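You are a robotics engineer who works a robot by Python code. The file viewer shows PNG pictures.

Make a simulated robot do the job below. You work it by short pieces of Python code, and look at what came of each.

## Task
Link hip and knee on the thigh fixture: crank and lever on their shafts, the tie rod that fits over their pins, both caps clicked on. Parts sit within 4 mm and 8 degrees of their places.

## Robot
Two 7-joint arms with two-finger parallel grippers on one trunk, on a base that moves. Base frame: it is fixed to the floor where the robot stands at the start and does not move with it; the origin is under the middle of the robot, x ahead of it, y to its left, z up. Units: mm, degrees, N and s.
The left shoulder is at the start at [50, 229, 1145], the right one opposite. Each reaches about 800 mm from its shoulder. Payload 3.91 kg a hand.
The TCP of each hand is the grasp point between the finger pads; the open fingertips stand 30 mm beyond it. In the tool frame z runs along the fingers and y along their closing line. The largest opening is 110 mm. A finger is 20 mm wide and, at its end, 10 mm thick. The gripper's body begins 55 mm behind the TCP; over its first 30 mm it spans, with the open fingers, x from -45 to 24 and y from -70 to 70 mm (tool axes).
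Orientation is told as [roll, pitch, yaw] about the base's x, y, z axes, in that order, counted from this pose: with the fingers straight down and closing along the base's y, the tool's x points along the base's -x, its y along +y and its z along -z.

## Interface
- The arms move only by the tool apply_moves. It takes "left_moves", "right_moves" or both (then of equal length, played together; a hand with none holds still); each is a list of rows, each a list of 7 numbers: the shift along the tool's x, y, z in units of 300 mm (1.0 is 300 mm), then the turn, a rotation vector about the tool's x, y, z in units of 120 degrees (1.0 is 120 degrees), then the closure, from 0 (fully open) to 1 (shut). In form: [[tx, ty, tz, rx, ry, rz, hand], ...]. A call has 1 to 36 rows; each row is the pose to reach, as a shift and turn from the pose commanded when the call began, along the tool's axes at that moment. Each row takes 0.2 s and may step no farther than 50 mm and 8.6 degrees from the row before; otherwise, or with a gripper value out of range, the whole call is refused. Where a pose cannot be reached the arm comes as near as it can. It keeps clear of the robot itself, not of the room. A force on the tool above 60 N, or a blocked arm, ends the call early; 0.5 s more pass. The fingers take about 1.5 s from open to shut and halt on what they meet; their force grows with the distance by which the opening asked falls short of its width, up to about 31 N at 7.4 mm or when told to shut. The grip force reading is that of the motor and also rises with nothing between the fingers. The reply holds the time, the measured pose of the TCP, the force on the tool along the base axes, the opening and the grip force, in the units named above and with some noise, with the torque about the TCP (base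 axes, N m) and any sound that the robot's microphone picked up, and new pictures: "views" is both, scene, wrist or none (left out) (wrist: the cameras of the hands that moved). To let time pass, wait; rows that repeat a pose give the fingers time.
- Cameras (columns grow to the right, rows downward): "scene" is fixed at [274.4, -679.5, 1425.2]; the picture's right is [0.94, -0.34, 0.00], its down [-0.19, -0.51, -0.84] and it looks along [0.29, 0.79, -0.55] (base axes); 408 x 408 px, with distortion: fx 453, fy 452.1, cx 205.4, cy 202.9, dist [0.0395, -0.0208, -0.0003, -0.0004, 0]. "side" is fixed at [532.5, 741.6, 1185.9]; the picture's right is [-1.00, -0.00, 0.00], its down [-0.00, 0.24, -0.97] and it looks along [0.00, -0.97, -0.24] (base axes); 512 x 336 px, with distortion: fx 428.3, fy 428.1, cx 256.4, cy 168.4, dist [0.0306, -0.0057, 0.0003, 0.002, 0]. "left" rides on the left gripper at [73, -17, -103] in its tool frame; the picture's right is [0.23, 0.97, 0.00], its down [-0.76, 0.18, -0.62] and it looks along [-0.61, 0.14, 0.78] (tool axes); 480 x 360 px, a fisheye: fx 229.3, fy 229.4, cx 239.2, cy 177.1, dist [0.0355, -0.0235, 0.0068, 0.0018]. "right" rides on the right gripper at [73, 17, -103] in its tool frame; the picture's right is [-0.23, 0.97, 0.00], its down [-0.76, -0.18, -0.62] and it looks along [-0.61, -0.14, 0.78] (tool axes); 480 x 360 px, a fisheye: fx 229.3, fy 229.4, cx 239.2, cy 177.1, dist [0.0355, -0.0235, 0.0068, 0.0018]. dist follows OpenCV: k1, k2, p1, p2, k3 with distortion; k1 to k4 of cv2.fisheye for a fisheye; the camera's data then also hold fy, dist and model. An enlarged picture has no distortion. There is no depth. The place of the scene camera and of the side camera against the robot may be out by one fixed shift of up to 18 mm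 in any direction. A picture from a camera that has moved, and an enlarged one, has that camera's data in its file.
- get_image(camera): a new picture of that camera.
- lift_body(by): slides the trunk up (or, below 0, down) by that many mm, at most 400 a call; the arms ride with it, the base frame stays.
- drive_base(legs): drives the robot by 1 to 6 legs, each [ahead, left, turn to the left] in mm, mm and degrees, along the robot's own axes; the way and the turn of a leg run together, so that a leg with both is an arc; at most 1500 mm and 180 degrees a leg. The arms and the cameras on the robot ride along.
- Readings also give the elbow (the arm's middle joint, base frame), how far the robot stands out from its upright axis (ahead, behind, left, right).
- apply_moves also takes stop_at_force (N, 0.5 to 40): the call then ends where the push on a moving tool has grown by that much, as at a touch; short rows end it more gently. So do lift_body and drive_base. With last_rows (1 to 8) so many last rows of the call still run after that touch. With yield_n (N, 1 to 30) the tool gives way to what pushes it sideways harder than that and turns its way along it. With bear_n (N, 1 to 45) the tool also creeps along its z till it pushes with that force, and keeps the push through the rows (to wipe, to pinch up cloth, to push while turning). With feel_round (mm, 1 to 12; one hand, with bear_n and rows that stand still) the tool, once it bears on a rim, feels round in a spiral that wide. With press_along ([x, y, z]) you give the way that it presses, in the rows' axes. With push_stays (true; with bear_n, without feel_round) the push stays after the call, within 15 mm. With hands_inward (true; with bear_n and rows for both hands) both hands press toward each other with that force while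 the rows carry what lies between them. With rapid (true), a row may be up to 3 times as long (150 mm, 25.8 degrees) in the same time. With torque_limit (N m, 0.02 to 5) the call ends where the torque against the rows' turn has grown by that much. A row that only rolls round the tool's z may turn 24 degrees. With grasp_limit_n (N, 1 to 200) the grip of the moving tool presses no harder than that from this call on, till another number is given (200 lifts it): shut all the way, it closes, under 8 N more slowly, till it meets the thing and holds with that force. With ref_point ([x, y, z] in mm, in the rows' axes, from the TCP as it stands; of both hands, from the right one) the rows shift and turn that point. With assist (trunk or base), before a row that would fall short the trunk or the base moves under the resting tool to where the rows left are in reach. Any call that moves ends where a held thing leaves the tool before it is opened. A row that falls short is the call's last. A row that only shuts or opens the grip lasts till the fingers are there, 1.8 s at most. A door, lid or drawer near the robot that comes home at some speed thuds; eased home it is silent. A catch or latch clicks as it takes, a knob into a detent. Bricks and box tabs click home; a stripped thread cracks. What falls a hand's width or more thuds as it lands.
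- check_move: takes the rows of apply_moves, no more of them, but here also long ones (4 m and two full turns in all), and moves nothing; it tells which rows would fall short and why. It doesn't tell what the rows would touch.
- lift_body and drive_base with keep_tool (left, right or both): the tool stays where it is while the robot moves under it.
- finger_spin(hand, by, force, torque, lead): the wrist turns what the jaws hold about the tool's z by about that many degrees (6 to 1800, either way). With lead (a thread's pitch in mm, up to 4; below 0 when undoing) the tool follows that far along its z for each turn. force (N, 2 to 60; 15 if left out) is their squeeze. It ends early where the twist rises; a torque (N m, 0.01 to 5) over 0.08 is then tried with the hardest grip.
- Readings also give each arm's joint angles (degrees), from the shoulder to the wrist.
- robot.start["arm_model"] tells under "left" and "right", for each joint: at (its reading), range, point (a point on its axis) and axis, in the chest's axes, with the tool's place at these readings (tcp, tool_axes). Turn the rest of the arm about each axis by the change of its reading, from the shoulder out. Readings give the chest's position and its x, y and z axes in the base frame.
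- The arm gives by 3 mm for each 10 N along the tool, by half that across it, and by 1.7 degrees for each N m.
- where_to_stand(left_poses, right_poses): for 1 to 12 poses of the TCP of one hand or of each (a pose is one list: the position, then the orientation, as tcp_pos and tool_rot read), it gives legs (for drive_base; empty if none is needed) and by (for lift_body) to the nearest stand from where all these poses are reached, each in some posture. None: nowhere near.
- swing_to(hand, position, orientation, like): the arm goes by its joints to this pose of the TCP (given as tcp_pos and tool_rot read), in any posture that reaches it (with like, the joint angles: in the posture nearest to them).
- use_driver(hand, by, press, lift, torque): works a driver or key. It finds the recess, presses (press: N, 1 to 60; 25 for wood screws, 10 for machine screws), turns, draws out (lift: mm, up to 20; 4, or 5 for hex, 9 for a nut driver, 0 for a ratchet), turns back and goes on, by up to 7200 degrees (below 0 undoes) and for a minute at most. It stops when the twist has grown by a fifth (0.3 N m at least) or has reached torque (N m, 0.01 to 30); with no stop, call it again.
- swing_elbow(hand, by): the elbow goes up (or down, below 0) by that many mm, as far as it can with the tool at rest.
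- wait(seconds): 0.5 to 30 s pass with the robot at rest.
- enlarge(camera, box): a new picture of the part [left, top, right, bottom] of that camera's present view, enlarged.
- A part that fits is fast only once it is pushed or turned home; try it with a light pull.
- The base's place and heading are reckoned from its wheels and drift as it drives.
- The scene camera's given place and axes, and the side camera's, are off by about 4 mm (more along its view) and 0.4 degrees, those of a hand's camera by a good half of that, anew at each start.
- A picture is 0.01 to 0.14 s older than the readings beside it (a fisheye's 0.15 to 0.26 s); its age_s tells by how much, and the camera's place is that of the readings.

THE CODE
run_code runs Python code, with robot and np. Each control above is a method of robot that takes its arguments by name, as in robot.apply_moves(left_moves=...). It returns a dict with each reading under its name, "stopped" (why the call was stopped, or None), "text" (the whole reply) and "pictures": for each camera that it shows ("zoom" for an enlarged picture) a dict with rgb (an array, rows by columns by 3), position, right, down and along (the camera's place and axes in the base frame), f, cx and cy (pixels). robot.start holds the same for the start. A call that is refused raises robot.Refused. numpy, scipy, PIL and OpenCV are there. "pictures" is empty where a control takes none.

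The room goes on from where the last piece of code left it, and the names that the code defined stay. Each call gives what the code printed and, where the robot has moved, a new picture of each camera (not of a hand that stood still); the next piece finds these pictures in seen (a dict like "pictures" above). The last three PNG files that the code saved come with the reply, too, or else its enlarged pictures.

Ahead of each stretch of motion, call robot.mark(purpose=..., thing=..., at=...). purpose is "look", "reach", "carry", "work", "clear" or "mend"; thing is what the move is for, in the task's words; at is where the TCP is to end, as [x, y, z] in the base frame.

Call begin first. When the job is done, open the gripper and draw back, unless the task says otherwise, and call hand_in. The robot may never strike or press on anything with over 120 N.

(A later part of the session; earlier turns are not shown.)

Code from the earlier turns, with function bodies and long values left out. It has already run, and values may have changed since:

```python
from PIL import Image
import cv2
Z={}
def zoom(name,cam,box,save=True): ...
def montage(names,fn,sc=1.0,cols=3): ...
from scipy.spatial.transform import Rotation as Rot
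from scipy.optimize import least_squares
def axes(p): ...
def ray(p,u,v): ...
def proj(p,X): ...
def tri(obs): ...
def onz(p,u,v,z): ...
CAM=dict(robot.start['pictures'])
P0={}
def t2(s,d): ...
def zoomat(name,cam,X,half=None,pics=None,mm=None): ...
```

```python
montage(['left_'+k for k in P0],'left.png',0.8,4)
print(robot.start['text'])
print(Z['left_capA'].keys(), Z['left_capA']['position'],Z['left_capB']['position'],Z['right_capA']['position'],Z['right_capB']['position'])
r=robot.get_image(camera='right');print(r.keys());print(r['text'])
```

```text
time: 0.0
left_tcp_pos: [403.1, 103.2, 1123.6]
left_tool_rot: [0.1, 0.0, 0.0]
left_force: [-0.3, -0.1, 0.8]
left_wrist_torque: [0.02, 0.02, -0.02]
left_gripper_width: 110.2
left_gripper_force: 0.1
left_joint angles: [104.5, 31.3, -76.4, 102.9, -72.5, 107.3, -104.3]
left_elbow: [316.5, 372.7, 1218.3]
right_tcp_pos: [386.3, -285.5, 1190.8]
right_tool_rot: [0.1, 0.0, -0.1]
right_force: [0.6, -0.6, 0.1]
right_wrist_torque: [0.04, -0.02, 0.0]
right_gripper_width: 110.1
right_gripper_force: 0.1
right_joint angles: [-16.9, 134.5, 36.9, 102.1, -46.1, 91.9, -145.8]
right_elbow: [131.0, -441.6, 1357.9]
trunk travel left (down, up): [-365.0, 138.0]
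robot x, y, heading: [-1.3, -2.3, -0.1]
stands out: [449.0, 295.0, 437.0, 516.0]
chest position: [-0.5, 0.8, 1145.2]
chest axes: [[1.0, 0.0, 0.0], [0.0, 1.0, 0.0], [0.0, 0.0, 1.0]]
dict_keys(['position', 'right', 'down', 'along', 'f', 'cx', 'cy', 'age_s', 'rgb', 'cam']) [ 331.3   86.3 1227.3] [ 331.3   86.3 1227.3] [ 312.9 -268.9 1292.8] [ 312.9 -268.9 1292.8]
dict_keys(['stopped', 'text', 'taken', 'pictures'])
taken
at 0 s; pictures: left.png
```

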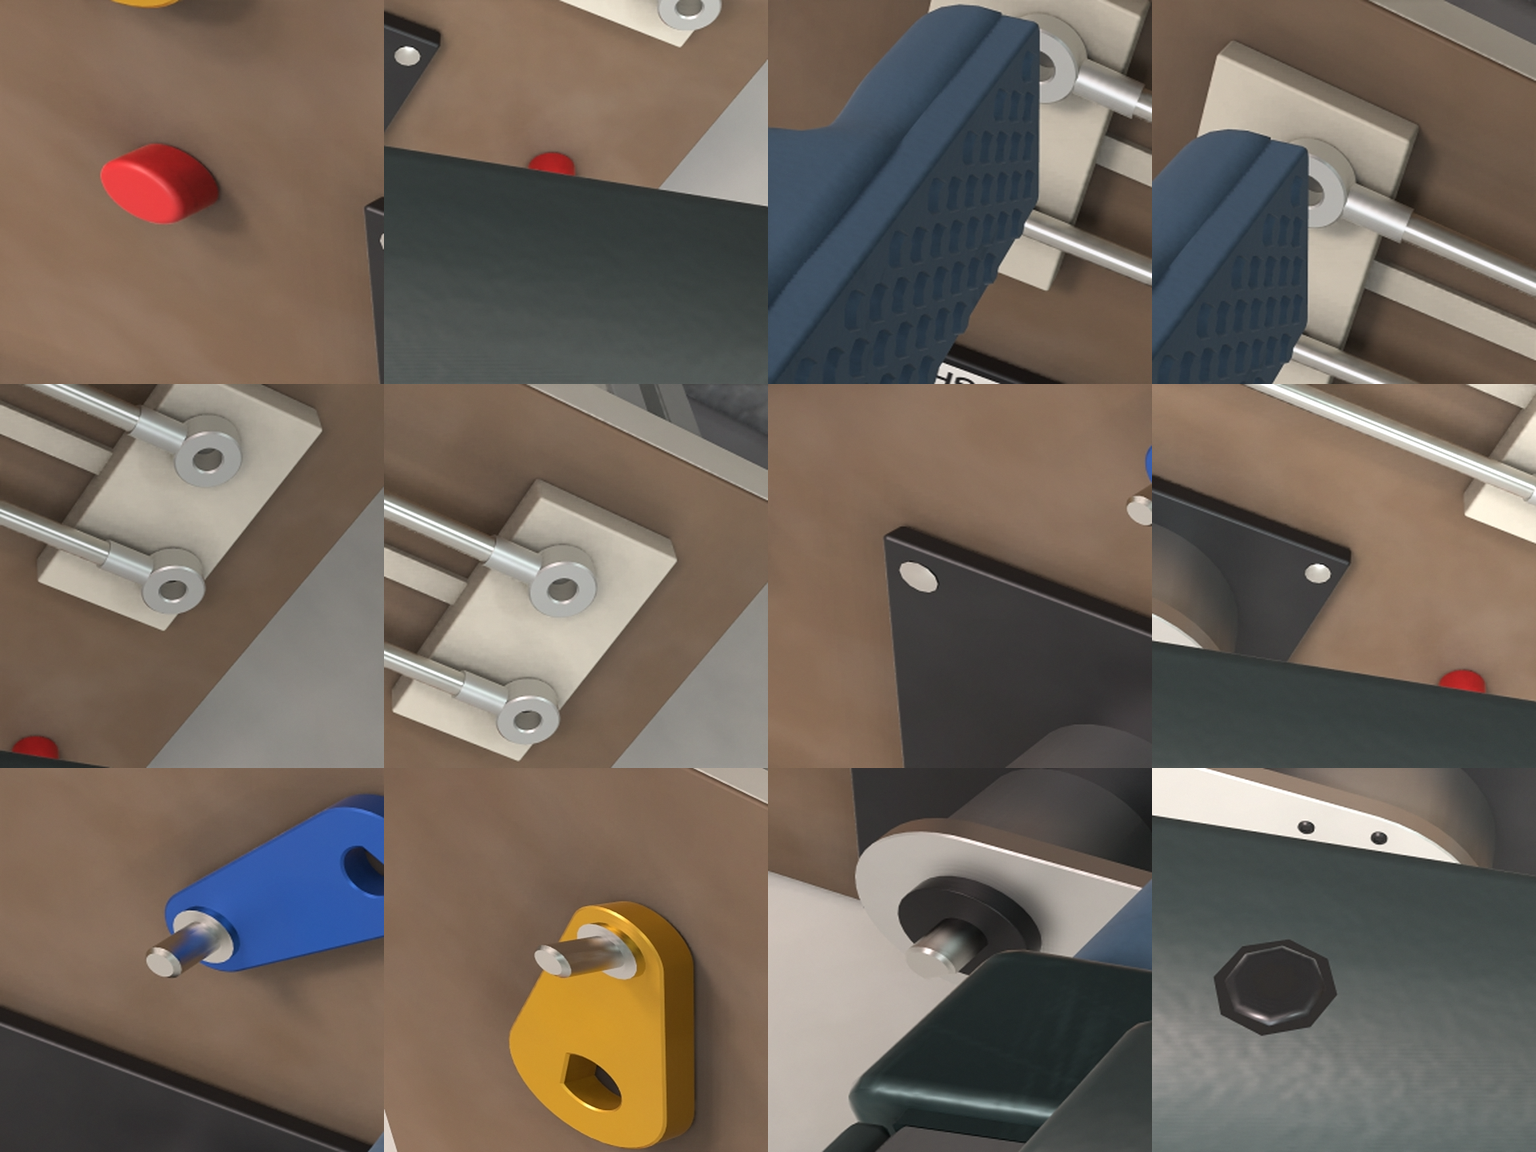

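```python
keys=list(P0)
M={'scene':dict(capA=(183,159),capB=(506.5,149),L1=(828,150),S1=(1162,154),sc1=(834,480),sc3=(1154,475),bpin=(180,799),ypin=(504,799),knee=(832,797),hip=(1155,791)),
'side':dict(capA=(225,137),capB=(631,142),L1=(1036,134),S1=(1441,132),L2=(204,395),S2=(613,400),sc1=(1034,407),sc3=(1447,405),bpin=(214,672),ypin=(625,671),knee=(1033,672),hip=(1442,675)),
'right':dict(capA=(167,194),capB=(553,188),L1=(933,188),S1=(1310,190),L2=(182,583),S2=(575,577),sc1=(937,576),sc3=(1327,573),bpin=(167,962),ypin=(551,959),knee=(940,960)),
'left':dict(capA=(140,191),L2=(174,590),S2=(562,590),sc1=(918,577),sc3=(1317,573),bpin=(161,963),ypin=(550,961),knee=(931,958))}
OBS=[]
for cam,d in M.items():
    for k,(u,v) in d.items():
        q=Z[cam+'_'+k];H,W=q['rgb'].shape[:2];w,h=int(W*.8),int(H*.8);i=keys.index(k)
        OBS.append((cam,k,q,(u-(i%4)*w)*W/w,(v-(i//4)*h)*H/h))
cams=['scene','side','right','left']
def corr(q,c):
    # c: 3 shift in camera axes, 3 rotvec(deg) in camera axes
    A=axes(q);r=dict(q);r['position']=np.array(q['position'])+c[:3]@A
    B=Rot.from_rotvec(np.radians(c[3:6])).as_matrix().T@A
    r['right'],r['down'],r['along']=B;return r
def res(x,show=False):
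    C={c:x[6*i:6*i+6] for i,c in enumerate(cams)};X={k:x[27+3*i:30+3*i] for i,k in enumerate(keys)};sh=x[24:27]
    R=[]
    for cam,k,q,u,v in OBS:
        e=(proj(corr(q,C[cam]),X[k])[0]-[u,v])*((X[k]-q['position'])@q['along'])/q['f']
        s=0.4 if k in('knee','hip','capA','capB') else 0.2
        R+=list(e/s)
        if show: print(cam,k,e)
    for c in cams:
        if c in('scene','side'):
            R+=list((C[c][:3]-axes(CAM[c])@sh)/[2.5,2.5,5])+list(C[c][3:]/0.3)
        else: R+=list(C[c][:3]/[1.5,1.5,2.5])+list(C[c][3:]/0.17)
    R+=list(sh/8)
    for a,b in[('L1','S1'),('L1','L2'),('L1','S2'),('sc1','sc3'),('capA','capB')]: R.append((X[a][2]-X[b][2])/0.1)
    if show: return C,X,sh
    return np.array(R)
x0=np.r_[np.zeros(27),np.concatenate([P0[k] for k in keys])]
s=least_squares(res,x0);C,X,sh=res(s.x,True)
print(s.cost,C,sh)
cov=np.linalg.inv(s.jac.T@s.jac);sd=np.sqrt(np.diag(cov))
for i,k in enumerate(keys):print(k,X[k],sd[27+3*i:30+3*i])
print(np.linalg.norm(X['L1']-X['L2']),np.linalg.norm(X['S1']-X['S2']),np.linalg.norm(X['hip']-X['knee']))
```

```text
scene capA [0.06 0.02]
scene capB [-0.17  0.29]
scene L1 [ 0.09 -0.09]
scene S1 [-0.03  0.01]
scene sc1 [ 0.11 -0.06]
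scene sc3 [ 0.04 -0.06]
scene bpin [0.04 0.01]
scene ypin [-0.15  0.05]
scene knee [-0.27  0.2 ]
scene hip [-0.09  0.08]
side capA [-0.12  0.07]
side capB [ 0.24 -0.06]
side L1 [0.19 0.1 ]
side S1 [ 0.   -0.21]
side L2 [-0.07  0.12]
side S2 [-0.    0.03]
side sc1 [-0.05 -0.18]
side sc3 [-0.09 -0.14]
side bpin [0.04 0.09]
side ypin [-0.02  0.04]
side knee [-0.06  0.54]
side hip [-0.1  -0.08]
right capA [-0.26 -0.33]
right capB [0.27 0.68]
right L1 [-0.03  0.09]
right S1 [0.08 0.05]
right L2 [ 0.07 -0.1 ]
right S2 [-0.11  0.04]
right sc1 [-0.06  0.09]
right sc3 [-0.08 -0.18]
right bpin [0.09 0.03]
right ypin [-0.01 -0.03]
right knee [ 0.22 -0.24]
left capA [0.18 0.08]
left L2 [-0.19  0.01]
left S2 [ 0.14 -0.07]
left sc1 [ 0.19 -0.34]
left sc3 [0.09 0.02]
left bpin [-0.09 -0.  ]
left ypin [-0.06  0.17]
left knee [-0.52  0.71]
19.150224803147502 {'scene': array([-4.25, -1.77, -6.47, -0.37,  0.09,  0.15]), 'side': array([ 3.33, -6.71, -1.1 ,  0.08, -0.16,  0.11]), 'right': array([ 0.65,  0.43,  0.77, -0.12, -0.08,  0.09]), 'left': array([-0.3 , -0.6 , -0.81,  0.14,  0.21, -0.07])} [-4.12 -1.87  5.3 ]
capA [ 579.69 -296.27  861.99] [1.87 1.48 2.26]
capB [725.73 190.14 861.97] [2.25 1.8  2.26]
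L1 [555.72 -43.8  871.26] [1.77 1.26 2.19]
S1 [511.5  -14.04 871.2 ] [1.69 1.27 2.19]
L2 [618.31 209.98 871.28] [1.96 1.78 2.2 ]
S2 [565.39 204.34 871.3 ] [1.83 1.74 2.19]
sc1 [ 583.72 -237.74  858.43] [1.85 1.36 2.25]
sc3 [673.3  124.8  858.43] [2.08 1.58 2.25]
bpin [ 535.18 -156.63  882.44] [1.72 1.22 2.16]
ypin [ 462.88 -253.07  882.74] [1.62 1.32 2.16]
knee [ 647.46 -200.9   921.02] [1.98 1.34 2.12]
hip [710.43  52.75 921.53] [2.16 1.58 2.13]
261.3812880228485 224.93562183912502 261.3586382242978
at 0 s; pictures: none, as the robot has not moved
```

```python
def cz(n):
    q=Z[n];cam=q.get('cam') or {'s':'scene','d':'side','r':'right'}[n[0]]
    return corr(q,C[cam])
def rect(q,c,half=20,N=500,grid=5):
    # top view: image right=+x, up=+y
    g=(np.arange(N)-N/2)*2*half/N
    xx,yy=np.meshgrid(c[0]+g,c[1]-g)
    uv=proj(q,np.c_[xx.ravel(),yy.ravel(),np.full(N*N,c[2])]).astype(np.float32)
    im=cv2.remap(q['rgb'],uv[:,0].reshape(N,N),uv[:,1].reshape(N,N),cv2.INTER_CUBIC)
    if grid:
        for a in np.arange(-(half//grid)*grid,half+.1,grid):
            for b in np.arange(-(half//grid)*grid,half+.1,grid):
                cv2.circle(im,(int(round(N/2+a*N/2/half)),int(round(N/2+b*N/2/half))),2 if a==0 and b==0 else 1,(255,0,255) if a==0 and b==0 else (0,255,0),-1)
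    return im
def tile(ims,fn,cols=3):
    h=max(i.shape[0] for i in ims);w=max(i.shape[1] for i in ims);rows=(len(ims)+cols-1)//cols
    T=np.zeros((h*rows,w*min(cols,len(ims)),3),np.uint8)
    for k,i in enumerate(ims):T[(k//cols)*h:(k//cols)*h+i.shape[0],(k%cols)*w:(k%cols)*w+i.shape[1]]=i
    Image.fromarray(T).save(fn)
bh=tri([(cz('s_blue'),192/1.5,235/1.5),(cz('d_blue'),373/1.5,383/1.5),(cz('r_blue'),399/1.3,266/1.3)]);print(bh)
yh=tri([(cz('s_yel'),424/1.5,306/1.5),(cz('d_blue'),367/1.5,122/1.5),(cz('r_yel'),265/1.3,427/1.3)]);print(yh)
bh=bh[0];yh=yh[0]
for cam in cams:
    zoomat(cam+'_bh',cam,bh,mm=32);zoomat(cam+'_yh',cam,yh,mm=32)
tile([rect(cz(c+'_bh'),bh,25) for c in['scene','right','left']]+[rect(cz(c+'_yh'),yh,25) for c in['scene','right','left']],'a.png')
tile([rect(cz(c+'_knee'),X['knee'],12.5) for c in['scene','right','left','side']]+[rect(cz(c+'_hip'),X['hip'],12.5) for c in['scene','side']],'b.png')
```

```text
(array([ 508.8 , -113.86,  861.52]), [array([ 0.24, -0.13, -0.03]), array([-0.11, -0.01,  0.04]), array([-0.13,  0.15, -0.01])])
(array([ 506.3 , -277.99,  861.54]), [array([-0.06, -0.14, -0.12]), array([ 0.12, -0.05,  0.16]), array([-0.06,  0.19, -0.03])])
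at 0 s; pictures: a.png, b.png
```

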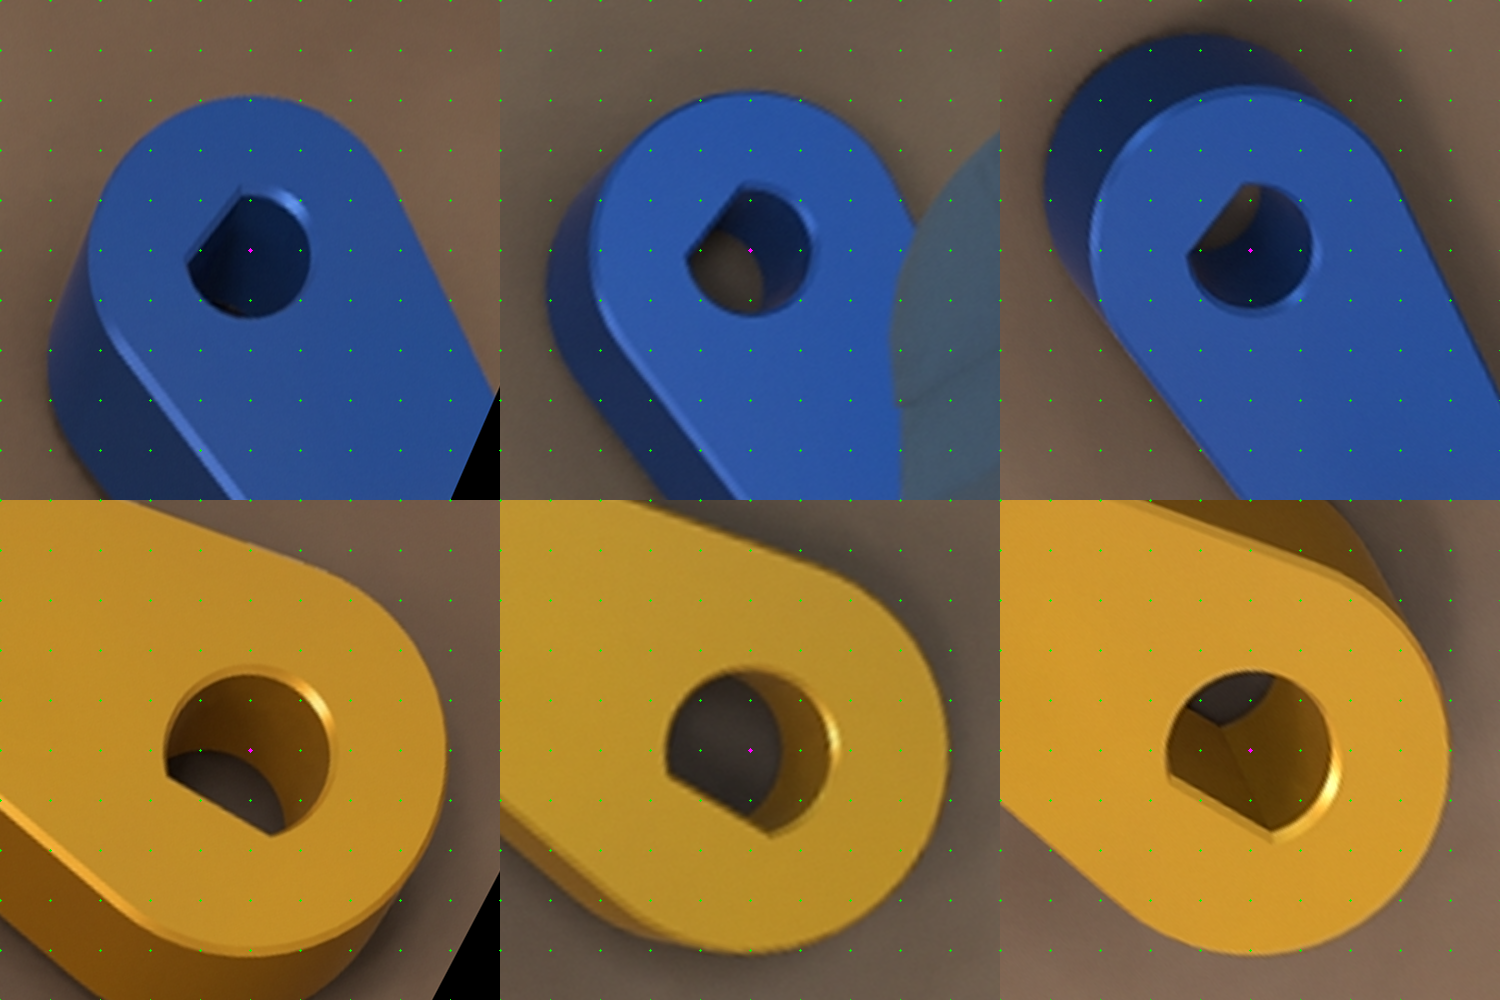

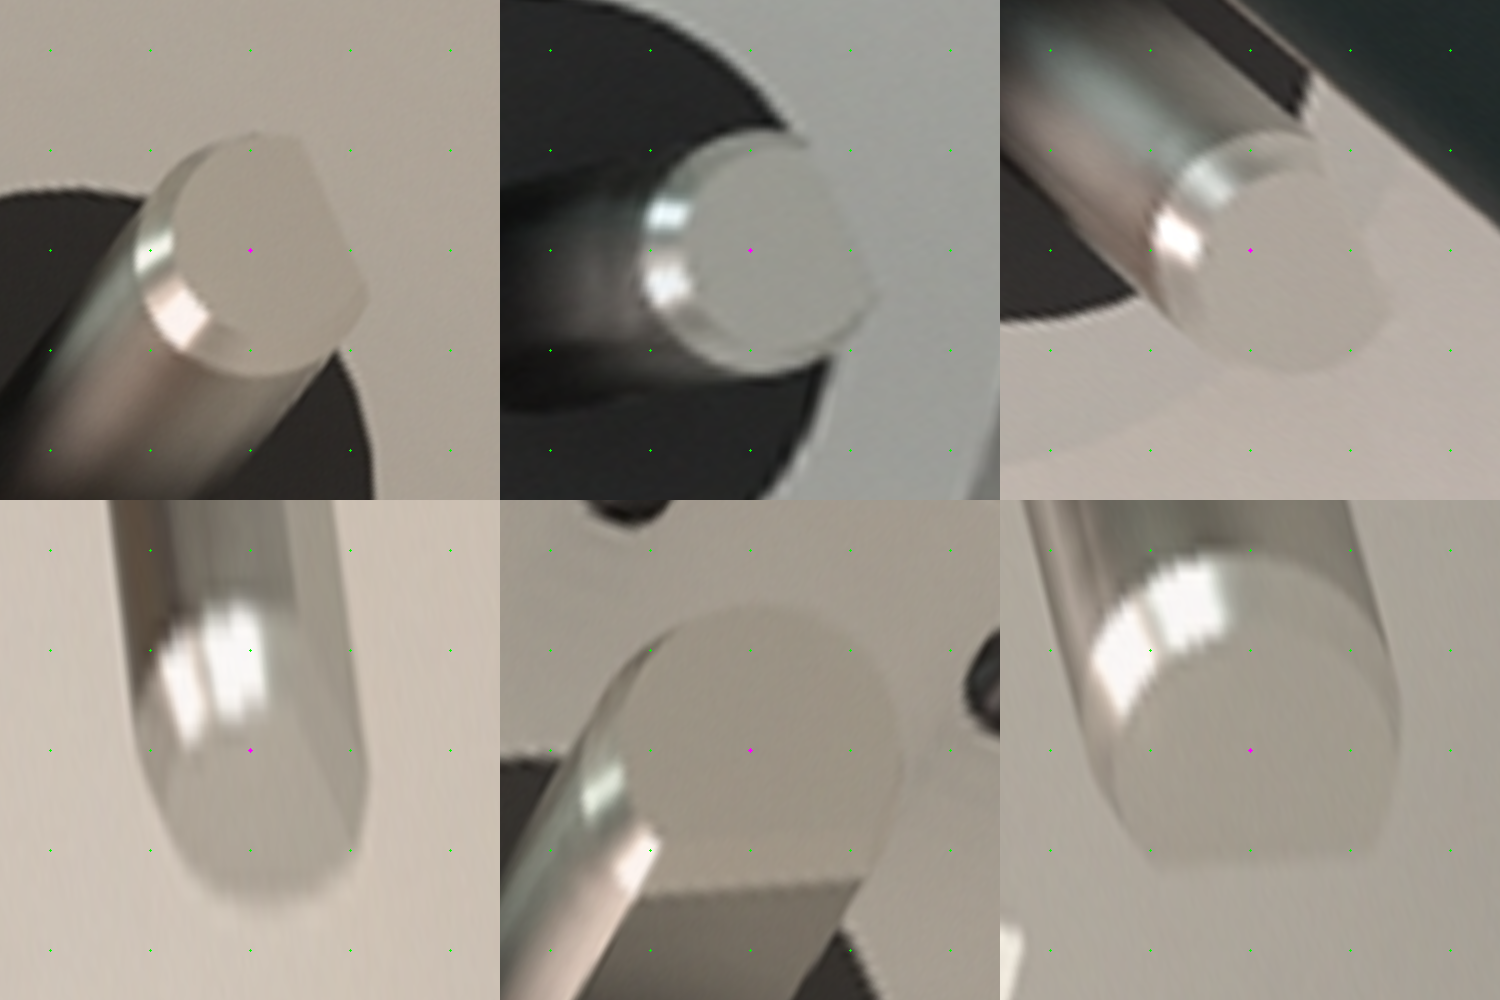

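```python
def cc(cam): return corr(CAM[cam],C[cam])
ims=[rect(cc('right'),[550,-50,849.5],400,800,50),rect(cc('scene'),[550,-50,849.5],400,800,50)]
tile(ims,'a.png')
ims=[rect(cc('right'),[400,-200,0],1000,800,100),rect(cc('left'),[400,-200,0],1000,800,100)]
tile(ims,'b.png')
zoom('d_hand','side',[280,0,512,151],False);zoom('d_body','side',[300,198,512,336],False);zoom('s_hand','scene',[50,30,270,250],False);zoom('s_body','scene',[0,290,118,408],False)
montage(['d_hand','d_body','s_hand','s_body'],'m1.png',1.5,2)
```

```text
d_hand (333, 512, 3) {'position': array([ 532.5,  741.6, 1185.9]), 'right': array([-1., -0.,  0.]), 'down': array([-0.  ,  0.24, -0.97]), 'along': array([ 0.  , -0.97, -0.24]), 'f': 947.4, 'cx': -48.9, 'cy': 370.9, 'age_s': 0.028}
d_body (333, 512, 3) {'position': array([ 532.5,  741.6, 1185.9]), 'right': array([-1., -0.,  0.]), 'down': array([-0.  ,  0.24, -0.97]), 'along': array([ 0.  , -0.97, -0.24]), 'f': 1036.6, 'cx': -101.6, 'cy': -70.8, 'age_s': 0.028}
s_hand (408, 408, 3) {'position': array([ 274.4, -679.5, 1425.2]), 'right': array([ 0.94, -0.34,  0.  ]), 'down': array([-0.19, -0.51, -0.84]), 'along': array([ 0.29,  0.79, -0.55]), 'f': 842.7, 'cx': 287.7, 'cy': 320.2, 'age_s': 0.038}
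s_body (408, 408, 3) {'position': array([ 274.4, -679.5, 1425.2]), 'right': array([ 0.94, -0.34,  0.  ]), 'down': array([-0.19, -0.51, -0.84]), 'along': array([ 0.29,  0.79, -0.55]), 'f': 1576.0, 'cx': 708.8, 'cy': -301.2, 'age_s': 0.038}
at 0 s; pictures: a.png, b.png, m1.png
```

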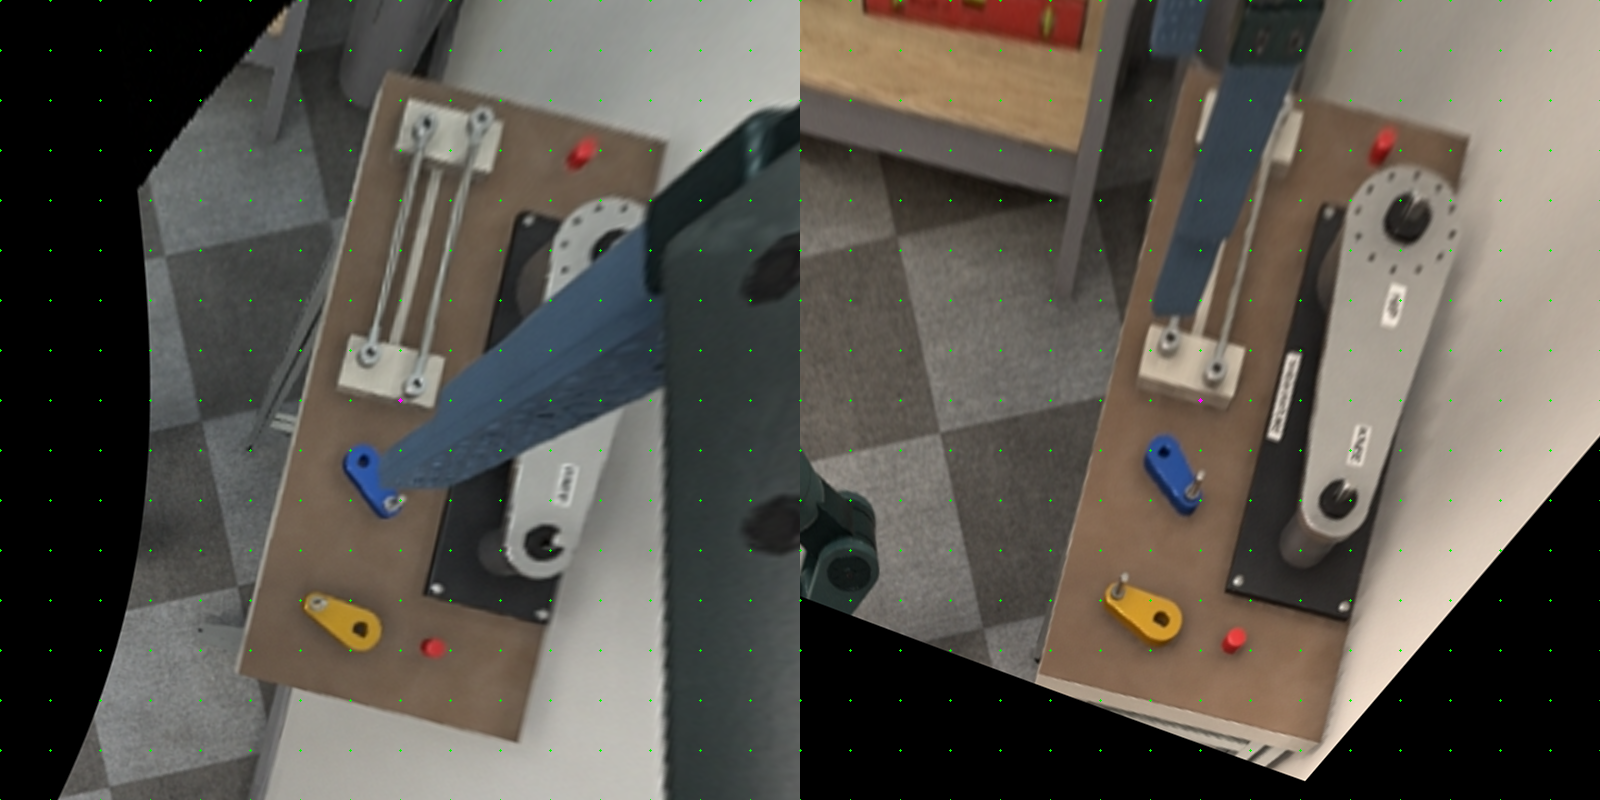

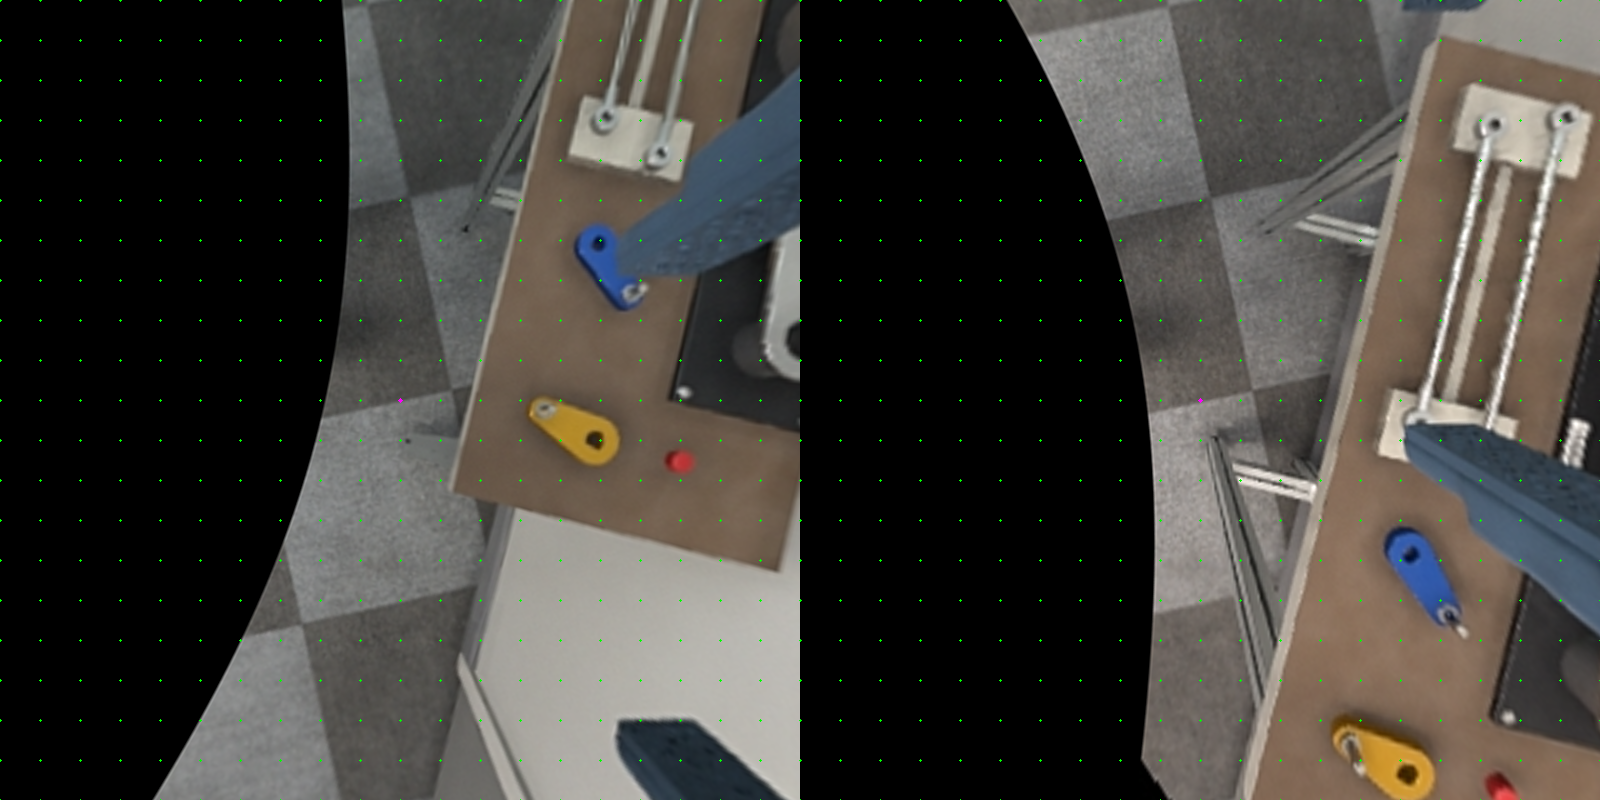

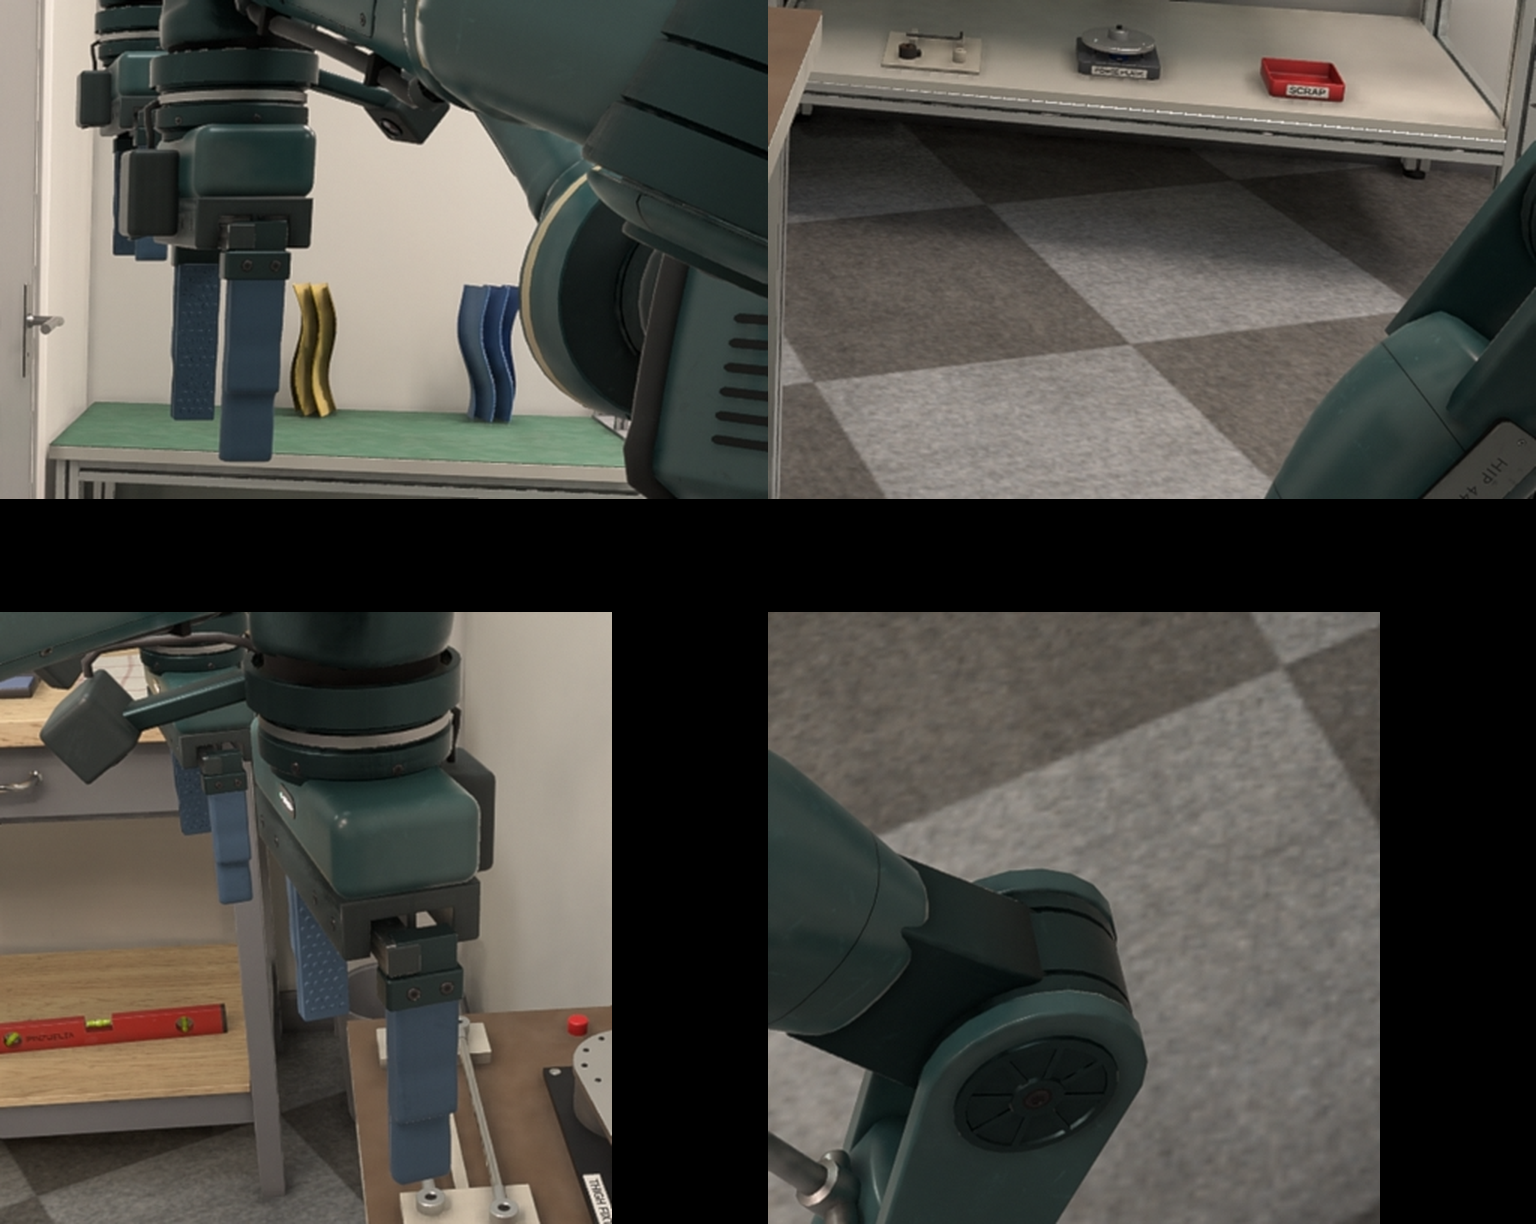

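```python
RP=[[506,-278,881,0,0,-30],[711,53,938,0,0,4.7],[711,53,975,0,0,4.7],[580,-296,882,0,0,-14],[598,-205,975,0,0,-14]]
LP=[[509,-114,881,0,0,121.7],[648,-201,938,0,0,4.7],[648,-201,975,0,0,4.7],[587,83,887,0,0,76.1],[629.5,-78,955,0,0,76.1],[726,190,882,0,0,0],[660.6,48.7,975,0,0,0]]
for l,r_ in[(LP,RP),(LP,None),(None,RP)]:
    kw={}
    if l: kw['left_poses']=l
    if r_: kw['right_poses']=r_
    print(robot.where_to_stand(**kw)['text'])
for p in RP: print('R',p,robot.where_to_stand(right_poses=[p])['text'].replace('\n',' '))
for p in LP: print('L',p,robot.where_to_stand(left_poses=[p])['text'].replace('\n',' '))
print('all left',robot.where_to_stand(left_poses=LP+RP)['text'])
print('torso knee',tri([(cz('s_body'),(1085-768)/1.5,(950-612)/1.5),(cz('r_all'),70,30)]))
```

```text
legs: None
by: None
legs: [[150.0, -75.0, 0.0], [0.0, 0.0, -30.0]]
by: 0.0
legs: [[225.0, 75.0, 0.0]]
by: 0.0
R [506, -278, 881, 0, 0, -30] legs: [] by: 0.0
R [711, 53, 938, 0, 0, 4.7] legs: [[225.0, 75.0, 0.0]] by: 0.0
R [711, 53, 975, 0, 0, 4.7] legs: [[225.0, 75.0, 0.0]] by: 0.0
R [580, -296, 882, 0, 0, -14] legs: [[75.0, 0.0, 0.0]] by: 0.0
R [598, -205, 975, 0, 0, -14] legs: [[75.0, 0.0, 0.0]] by: 0.0
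L [509, -114, 881, 0, 0, 121.7] legs: [[75.0, -75.0, 0.0]] by: 0.0
L [648, -201, 938, 0, 0, 4.7] legs: [[75.0, -150.0, 0.0], [0.0, 0.0, -30.0]] by: 0.0
L [648, -201, 975, 0, 0, 4.7] legs: [[150.0, -75.0, 0.0], [0.0, 0.0, -30.0]] by: 0.0
L [587, 83, 887, 0, 0, 76.1] legs: [[75.0, 0.0, 0.0]] by: 0.0
L [629.5, -78, 955, 0, 0, 76.1] legs: [[150.0, -75.0, 0.0]] by: 0.0
L [726, 190, 882, 0, 0, 0] legs: [[225.0, 0.0, 0.0]] by: 0.0
L [660.6, 48.7, 975, 0, 0, 0] legs: [[150.0, -75.0, 0.0]] by: 0.0
all left legs: [[150.0, -75.0, 0.0], [0.0, 0.0, -30.0]]
by: 0.0
torso knee (array([ 233.81, -205.55,  876.13]), [array([-14.49,   1.34,   2.46]), array([14.49, -1.34, -2.46])])
at 0 s; pictures: scene, side
```

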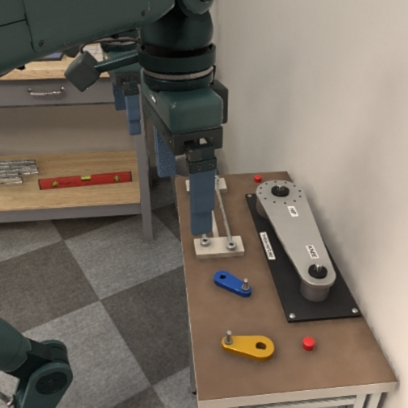

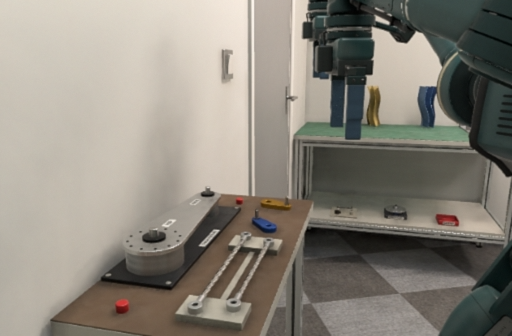

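```python
R0=np.diag([-1.,1,-1])
def Rtool(rpy): return Rot.from_euler('xyz',rpy,degrees=True).as_matrix()@R0
def row(p0,Ra,p1,Rb,g):
    return list(Ra.T@(np.array(p1)-p0)/300)+list(np.degrees(Rot.from_matrix(Ra.T@Rb).as_rotvec())/120)+[g]
p0=np.array(robot.start['left_tcp_pos'])
for d in [480,520,550,580,600]:
    for ang,psi in[(-15,40)]:
        p=[50+d*np.cos(np.radians(ang)),229+d*np.sin(np.radians(ang)),881]
        print(d,robot.check_move(left_moves=[row(p0,R0,p,Rtool([0,0,psi]),0)])['text'].replace('\n',' | '))
AM=robot.start['arm_model']['left']
def fk(q):
    T=np.eye(4);pts=[]
    for i in range(7):
        pts.append((T@np.r_[AM['point'][i],1])[:3])
        a=np.array(AM['axis'][i]);a=a/np.linalg.norm(a);pp=np.array(AM['point'][i])
        Rr=Rot.from_rotvec(a*np.radians(q[i]-AM['at'][i])).as_matrix();Ti=np.eye(4);Ti[:3,:3]=Rr;Ti[:3,3]=pp-Rr@pp;T=T@Ti
    return (T@np.r_[AM['tcp'],1])[:3],T[:3,:3]@R0,pts
lo,hi=np.array(AM['range']).T
def ik(p,Rt,q0):
    def f(q):
        a,b,_=fk(q);return np.r_[a-p,300*Rot.from_matrix(b.T@Rt).as_rotvec(),0.03*(q-q0)]
    s=least_squares(f,np.clip(q0,lo+3.1,hi-3.1),bounds=(lo+3,hi-3));return s.x,np.linalg.norm(s.fun[:6])
SEQ=[('y',506,-278,881,-30),('hip',711,53,938,4.7),('b',509,-114,881,121.7),('knee',648,-201,938,4.7),('rod',587,83,887,76),('rodp',629.5,-78,955,76),('capB',726,190,882,10),('hp',660,49,975,10),('capA',580,-296,882,0),('kp',598,-205,975,0)]
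for st in[(150,-75,-30),(100,-60,-35),(80,-60,-40)]:
    print(st);q=np.array(AM['at']);Rz=Rot.from_euler('z',st[2],degrees=True).as_matrix()
    print(' right tcp',Rz@[386,-285.5,0]+[st[0],st[1],0],'left tcp',Rz@[403,103,0]+[st[0],st[1],0])
    for n,x,y,z,psi in SEQ:
        p=Rz.T@[x-st[0],y-st[1],z-1145];q,e=ik(p,Rtool([0,0,psi-st[2]]),q)
        print('  ',n,q.round(0),round(e,1),'elbow',(Rz@fk(q)[2][3]+[st[0],st[1],1145]).round(0))
```

```text
480 every row is in reach
520 every row is in reach
550 every row is in reach
580 every row is in reach
600 every row is in reach
(150, -75, -30)
 right tcp [ 341.54 -515.25    0.  ] left tcp [ 550.51 -187.3     0.  ]
   y [ 82.  16. -94.  98. -99.  85. -98.] 0.0 elbow [ 601.    6. 1101.]
   hip [  87.   75.  -89.  104.  -91.   88. -116.] 0.0 elbow [ 542.  302. 1139.]
   b [  69.   46.  -83.  128. -107.   92.   53.] 0.1 elbow [ 599.  173. 1065.]
   knee [ 82.  33. -81.  92. -97.  94. -88.] 0.0 elbow [ 616.   98. 1108.]
   rod [  74.   90.  -89.  131. -100.   79.  -31.] 0.0 elbow [ 480.  357. 1140.]
   rodp [ 86.  57. -85. 114. -92.  92. -17.] 0.0 elbow [ 593.  220. 1132.]
   capB [  78.   89.  -91.   97.  -92.   77. -132.] 0.0 elbow [ 483.  354. 1140.]
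   hp [  89.   79.  -85.  116.  -88.   94. -102.] 0.0 elbow [ 527.  318. 1145.]
   capA [ 81.  15. -91.  83. -98.  86. -82.] 0.0 elbow [ 599.    3. 1096.]
   kp [ 89.  33. -85. 101. -90.  95. -82.] 0.0 elbow [ 618.   94. 1141.]
(100, -60, -35)
 right tcp [ 252.44 -515.27    0.  ] left tcp [ 489.2  -206.78    0.  ]
   y [  82.   23.  -93.   93.  -98.   84. -104.] 0.0 elbow [ 568.   14. 1104.]
   hip [  87.   76.  -89.   95.  -91.   88. -121.] 0.0 elbow [ 521.  286. 1140.]
   b [  72.   53.  -85.  123. -104.   88.   46.] 0.1 elbow [ 566.  181. 1085.]
   knee [ 83.  37. -83.  84. -96.  92. -94.] 0.0 elbow [ 582.   92. 1118.]
   rod [ 76.  92. -91. 124. -98.  78. -36.] 0.0 elbow [ 459.  347. 1142.]
   rodp [ 87.  61. -86. 106. -91.  91. -23.] 0.0 elbow [ 560.  215. 1138.]
   capB [  80.   89.  -93.   87.  -90.   77. -136.] 0.0 elbow [ 472.  337. 1139.]
   hp [  90.   80.  -86.  108.  -89.   93. -107.] 0.0 elbow [ 504.  306. 1146.]
   capA [ 82.  20. -91.  76. -97.  85. -89.] 0.0 elbow [ 565.    3. 1102.]
   kp [ 90.  38. -86.  94. -90.  94. -89.] 0.0 elbow [ 583.   95. 1145.]
(80, -60, -40)
 right tcp [ 192.18 -526.82    0.  ] left tcp [ 454.92 -240.14    0.  ]
   y [  82.   31.  -93.   95.  -98.   84. -105.] 0.0 elbow [ 566.   15. 1105.]
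   hip [  86.   82.  -89.   94.  -91.   88. -124.] 0.0 elbow [ 509.  276. 1141.]
   b [  73.   61.  -86.  124. -103.   86.   45.] 0.1 elbow [ 556.  182. 1098.]
   knee [ 84.  45. -84.  85. -95.  91. -95.] 0.0 elbow [ 575.   91. 1122.]
   rod [ 78.  99. -93. 123. -97.  76. -39.] 0.0 elbow [ 444.  337. 1149.]
   rodp [ 88.  68. -88. 106. -90.  91. -26.] 0.0 elbow [ 548.  212. 1142.]
   capB [  82.   94.  -96.   85.  -88.   76. -139.] 0.0 elbow [ 465.  321. 1143.]
   hp [  92.   87.  -88.  107.  -89.   93. -110.] 0.0 elbow [ 491.  297. 1147.]
   capA [ 82.  28. -91.  78. -96.  84. -89.] 0.0 elbow [ 563.    2. 1106.]
   kp [ 90.  46. -87.  95. -89.  93. -90.] 0.0 elbow [ 576.   94. 1147.]
at 0 s; pictures: scene, side
```

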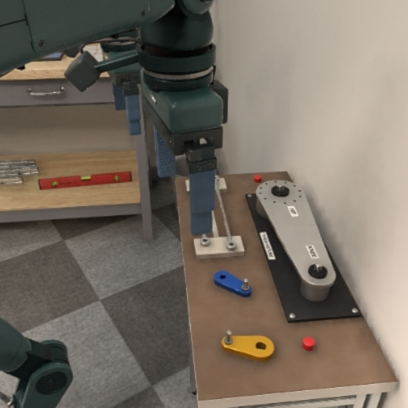

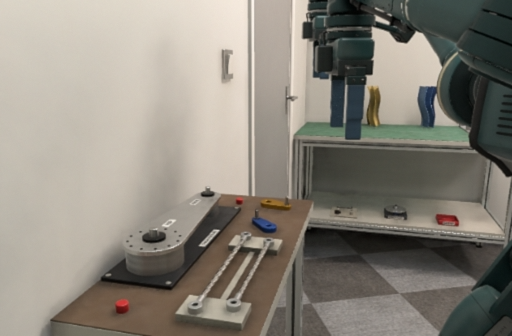

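```python
def circ(c,r,a0=0,a1=360,n=60):
    a=np.radians(np.linspace(a0,a1,n));return np.c_[c[0]+r*np.cos(a),c[1]+r*np.sin(a),np.full(n,c[2])]
def over(q,curves,sc=2,crop=None):
    im=cv2.resize(q['rgb'],None,fx=sc,fy=sc,interpolation=cv2.INTER_CUBIC)
    for cv in curves:
        for u,v in proj(q,cv):
            if abs(u)<1e4 and abs(v)<1e4: cv2.circle(im,(int(round((u+.5)*sc-.5)),int(round((v+.5)*sc-.5))),1,(0,255,0),-1)
    return im
from scipy.ndimage import map_coordinates,gaussian_filter
def edgefit(model,x0,ranges=(1.5,0.8,0.5,0.4),prior=None,verbose=True):
    # model(x)-> list of (picture, Nx3 ordered curve)
    x=np.array(x0,float);cache={}
    for rg in ranges:
        T=[]
        for q,cv in model(x):
            if id(q['rgb']) not in cache: cache[id(q['rgb'])]=gaussian_filter(q['rgb'].astype(float),(0.8,0.8,0))
            im=cache[id(q['rgb'])];uv=proj(q,cv);t=np.gradient(uv,axis=0);t/=np.linalg.norm(t,axis=1)[:,None];n=np.c_[-t[:,1],t[:,0]]
            k=q['f']/((cv.mean(0)-q['position'])@q['along']);s=np.arange(-max(rg*k,2),max(rg*k,2)+.01,0.2)
            pp=uv[:,None,:]+s[None,:,None]*n[:,None,:]
            val=np.stack([map_coordinates(im[...,c],[pp[...,1],pp[...,0]],order=3,mode='nearest') for c in range(3)],-1)
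            g=np.linalg.norm(np.gradient(val,axis=1),axis=2)/0.2;j=g.argmax(1);gm=g.max(1)
            ok=(j>0)&(j<len(s)-1)&(gm>3)&(uv[:,0]>3)&(uv[:,1]>3)&(uv[:,0]<im.shape[1]-4)&(uv[:,1]<im.shape[0]-4)
            T.append((uv+s[j][:,None]*n,n,ok/k))
        def f(x):
            r=np.concatenate([((proj(q,cv)-t[0])*t[1]).sum(1)*t[2] for (q,cv),t in zip(model(x),T)])
            return np.r_[r,(x-x0)*(1e-3 if prior is None else np.array(prior))]
        s_=least_squares(f,x,loss='soft_l1',f_scale=0.08);x=s_.x
    r=s_.fun[:-len(x)];
    if verbose: print('fit',x,'med',np.median(np.abs(r[r!=0])).round(3),'used',(r!=0).mean().round(2))
    return x
def az(q,c): return np.degrees(np.arctan2(q['position'][1]-c[1],q['position'][0]-c[0]))
def near(q,c,r,w=80,n=30): a=az(q,c);return circ(c,r,a-w,a+w,n)
def far(q,c,r,w=80,n=30): a=az(q,c)+180;return circ(c,r,a-w,a+w,n)
def sides(q,c,r,z0,z1,n=12):
    a=np.radians(az(q,c));o=[]
    for s in(1,-1): o.append(np.c_[np.full(n,c[0]-s*r*np.sin(a)),np.full(n,c[1]+s*r*np.cos(a)),np.linspace(z0,z1,n)])
    return o
def show(model,x,fn,cols=3,sc=1.5):
    d={}
    for q,cv in model(x): d.setdefault(id(q['rgb']),(q,[]))[1].append(cv)
    ims=[over(q,cs,sc) for q,cs in d.values()]
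    if fn: tile(ims,fn,cols)
    return ims
def collar_model(qs):
    def m(x):
        cx,cy,zt,zb,R,r=x;o=[]
        for q in qs:
            a=az(q,x)
            o+=[(q,near(q,[cx,cy,zb],R)),(q,circ([cx,cy,zt],R,a+100,a+145,15)),(q,circ([cx,cy,zt],R,a-145,a-100,15))]
            o+=[(q,c) for c in sides(q,x,r,zt+4,zt+11)]
        return o
    return m
mk=collar_model([cz('scene_knee'),cz('side_knee'),cz('right_knee')]);xk=edgefit(mk,[648.2,-200.6,906,900,16,6]);print(xk)
mh=collar_model([cz('scene_hip'),cz('side_hip')]);xh=edgefit(mh,[710.8,52.4,906,900,20,8])
tile(show(mk,xk,None)+show(mh,xh,None),'a.png')
def lever_curves(q,h,ang,R,r2,th,L=50,ch=0.0):
    # h: hole centre on the top face
    u=np.array([np.cos(np.radians(ang)),np.sin(np.radians(ang)),0]);p=np.array(h)+L*u;al=np.degrees(np.arccos((R-r2)/L))
    A=circ(h,R,ang+al,ang+360-al,50);B=circ(p,r2,ang-al,ang+al,25)
    pts=np.r_[A,np.linspace(A[-1],B[0],30)[1:-1],B,np.linspace(B[-1],A[0],30)[1:-1]]
    t=np.roll(pts,-1,0)-np.roll(pts,1,0);n=np.c_[t[:,1],-t[:,0]];n/=np.linalg.norm(n,axis=1)[:,None]
    return pts,n,p
def lever_model(qs,x0,dims=None):
    def unpack(x): return (x[:3],x[3],*(x[4:] if dims is None else dims))
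    segs=[]
    for q in qs:
        h,ang,R,r2,th,L=unpack(np.array(x0,float));pts,n,p=lever_curves(q,h,ang,R,r2,th,L)
        v=q['position'][:2]-pts[:,:2];v/=np.linalg.norm(v,axis=1)[:,None];d=(n*v).sum(1)
        for sg,mask in((1,d>0.15),(0,d<-0.15)):
            idx=np.where(mask)[0]
            for part in np.split(idx,np.where(np.diff(idx)>1)[0]+1):
                if len(part)>2: segs.append((q,part,sg))
    def m(x):
        h,ang,R,r2,th,L=unpack(x);pts,n,p=lever_curves(None,h,ang,R,r2,th,L)
        o=[(q,pts[part]-[0,0,th*sg]) for q,part,sg in segs]
        for q in qs: o+=[(q,c) for c in sides(q,p,4,h[2]+8,h[2]+19)]
        return o
    return m
x0=[*yh,150.1,20,11,11,50];my=lever_model([cz('s_yel'),cz('d_blue'),cz('r_yel'),cz('left_ypin')],x0);xy=edgefit(my,x0)
show(my,xy,'b.png',2)
x0=[*bh,-58.3,16,11,11,50];mb=lever_model([cz('s_blue'),cz('d_blue'),cz('r_blue'),cz('left_bh')],x0);xb=edgefit(mb,x0)
_=show(mb,xb,'c.png',2)
```

```text
fit [ 648.01 -200.94  907.57  901.65   15.91    5.14] med 0.065 used 0.91
[ 648.01 -200.94  907.57  901.65   15.91    5.14]
fit [710.55  52.5  907.56 901.71  19.91   8.02] med 0.053 used 0.97
fit [ 506.14 -278.29  861.57  149.85   19.83   10.8    11.43   50.04] med 0.093 used 0.96
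fit [ 508.8  -113.68  861.25  -58.42   15.78   10.8    11.33   50.34] med 0.054 used 0.88
at 0 s; pictures: b.png, c.png
```

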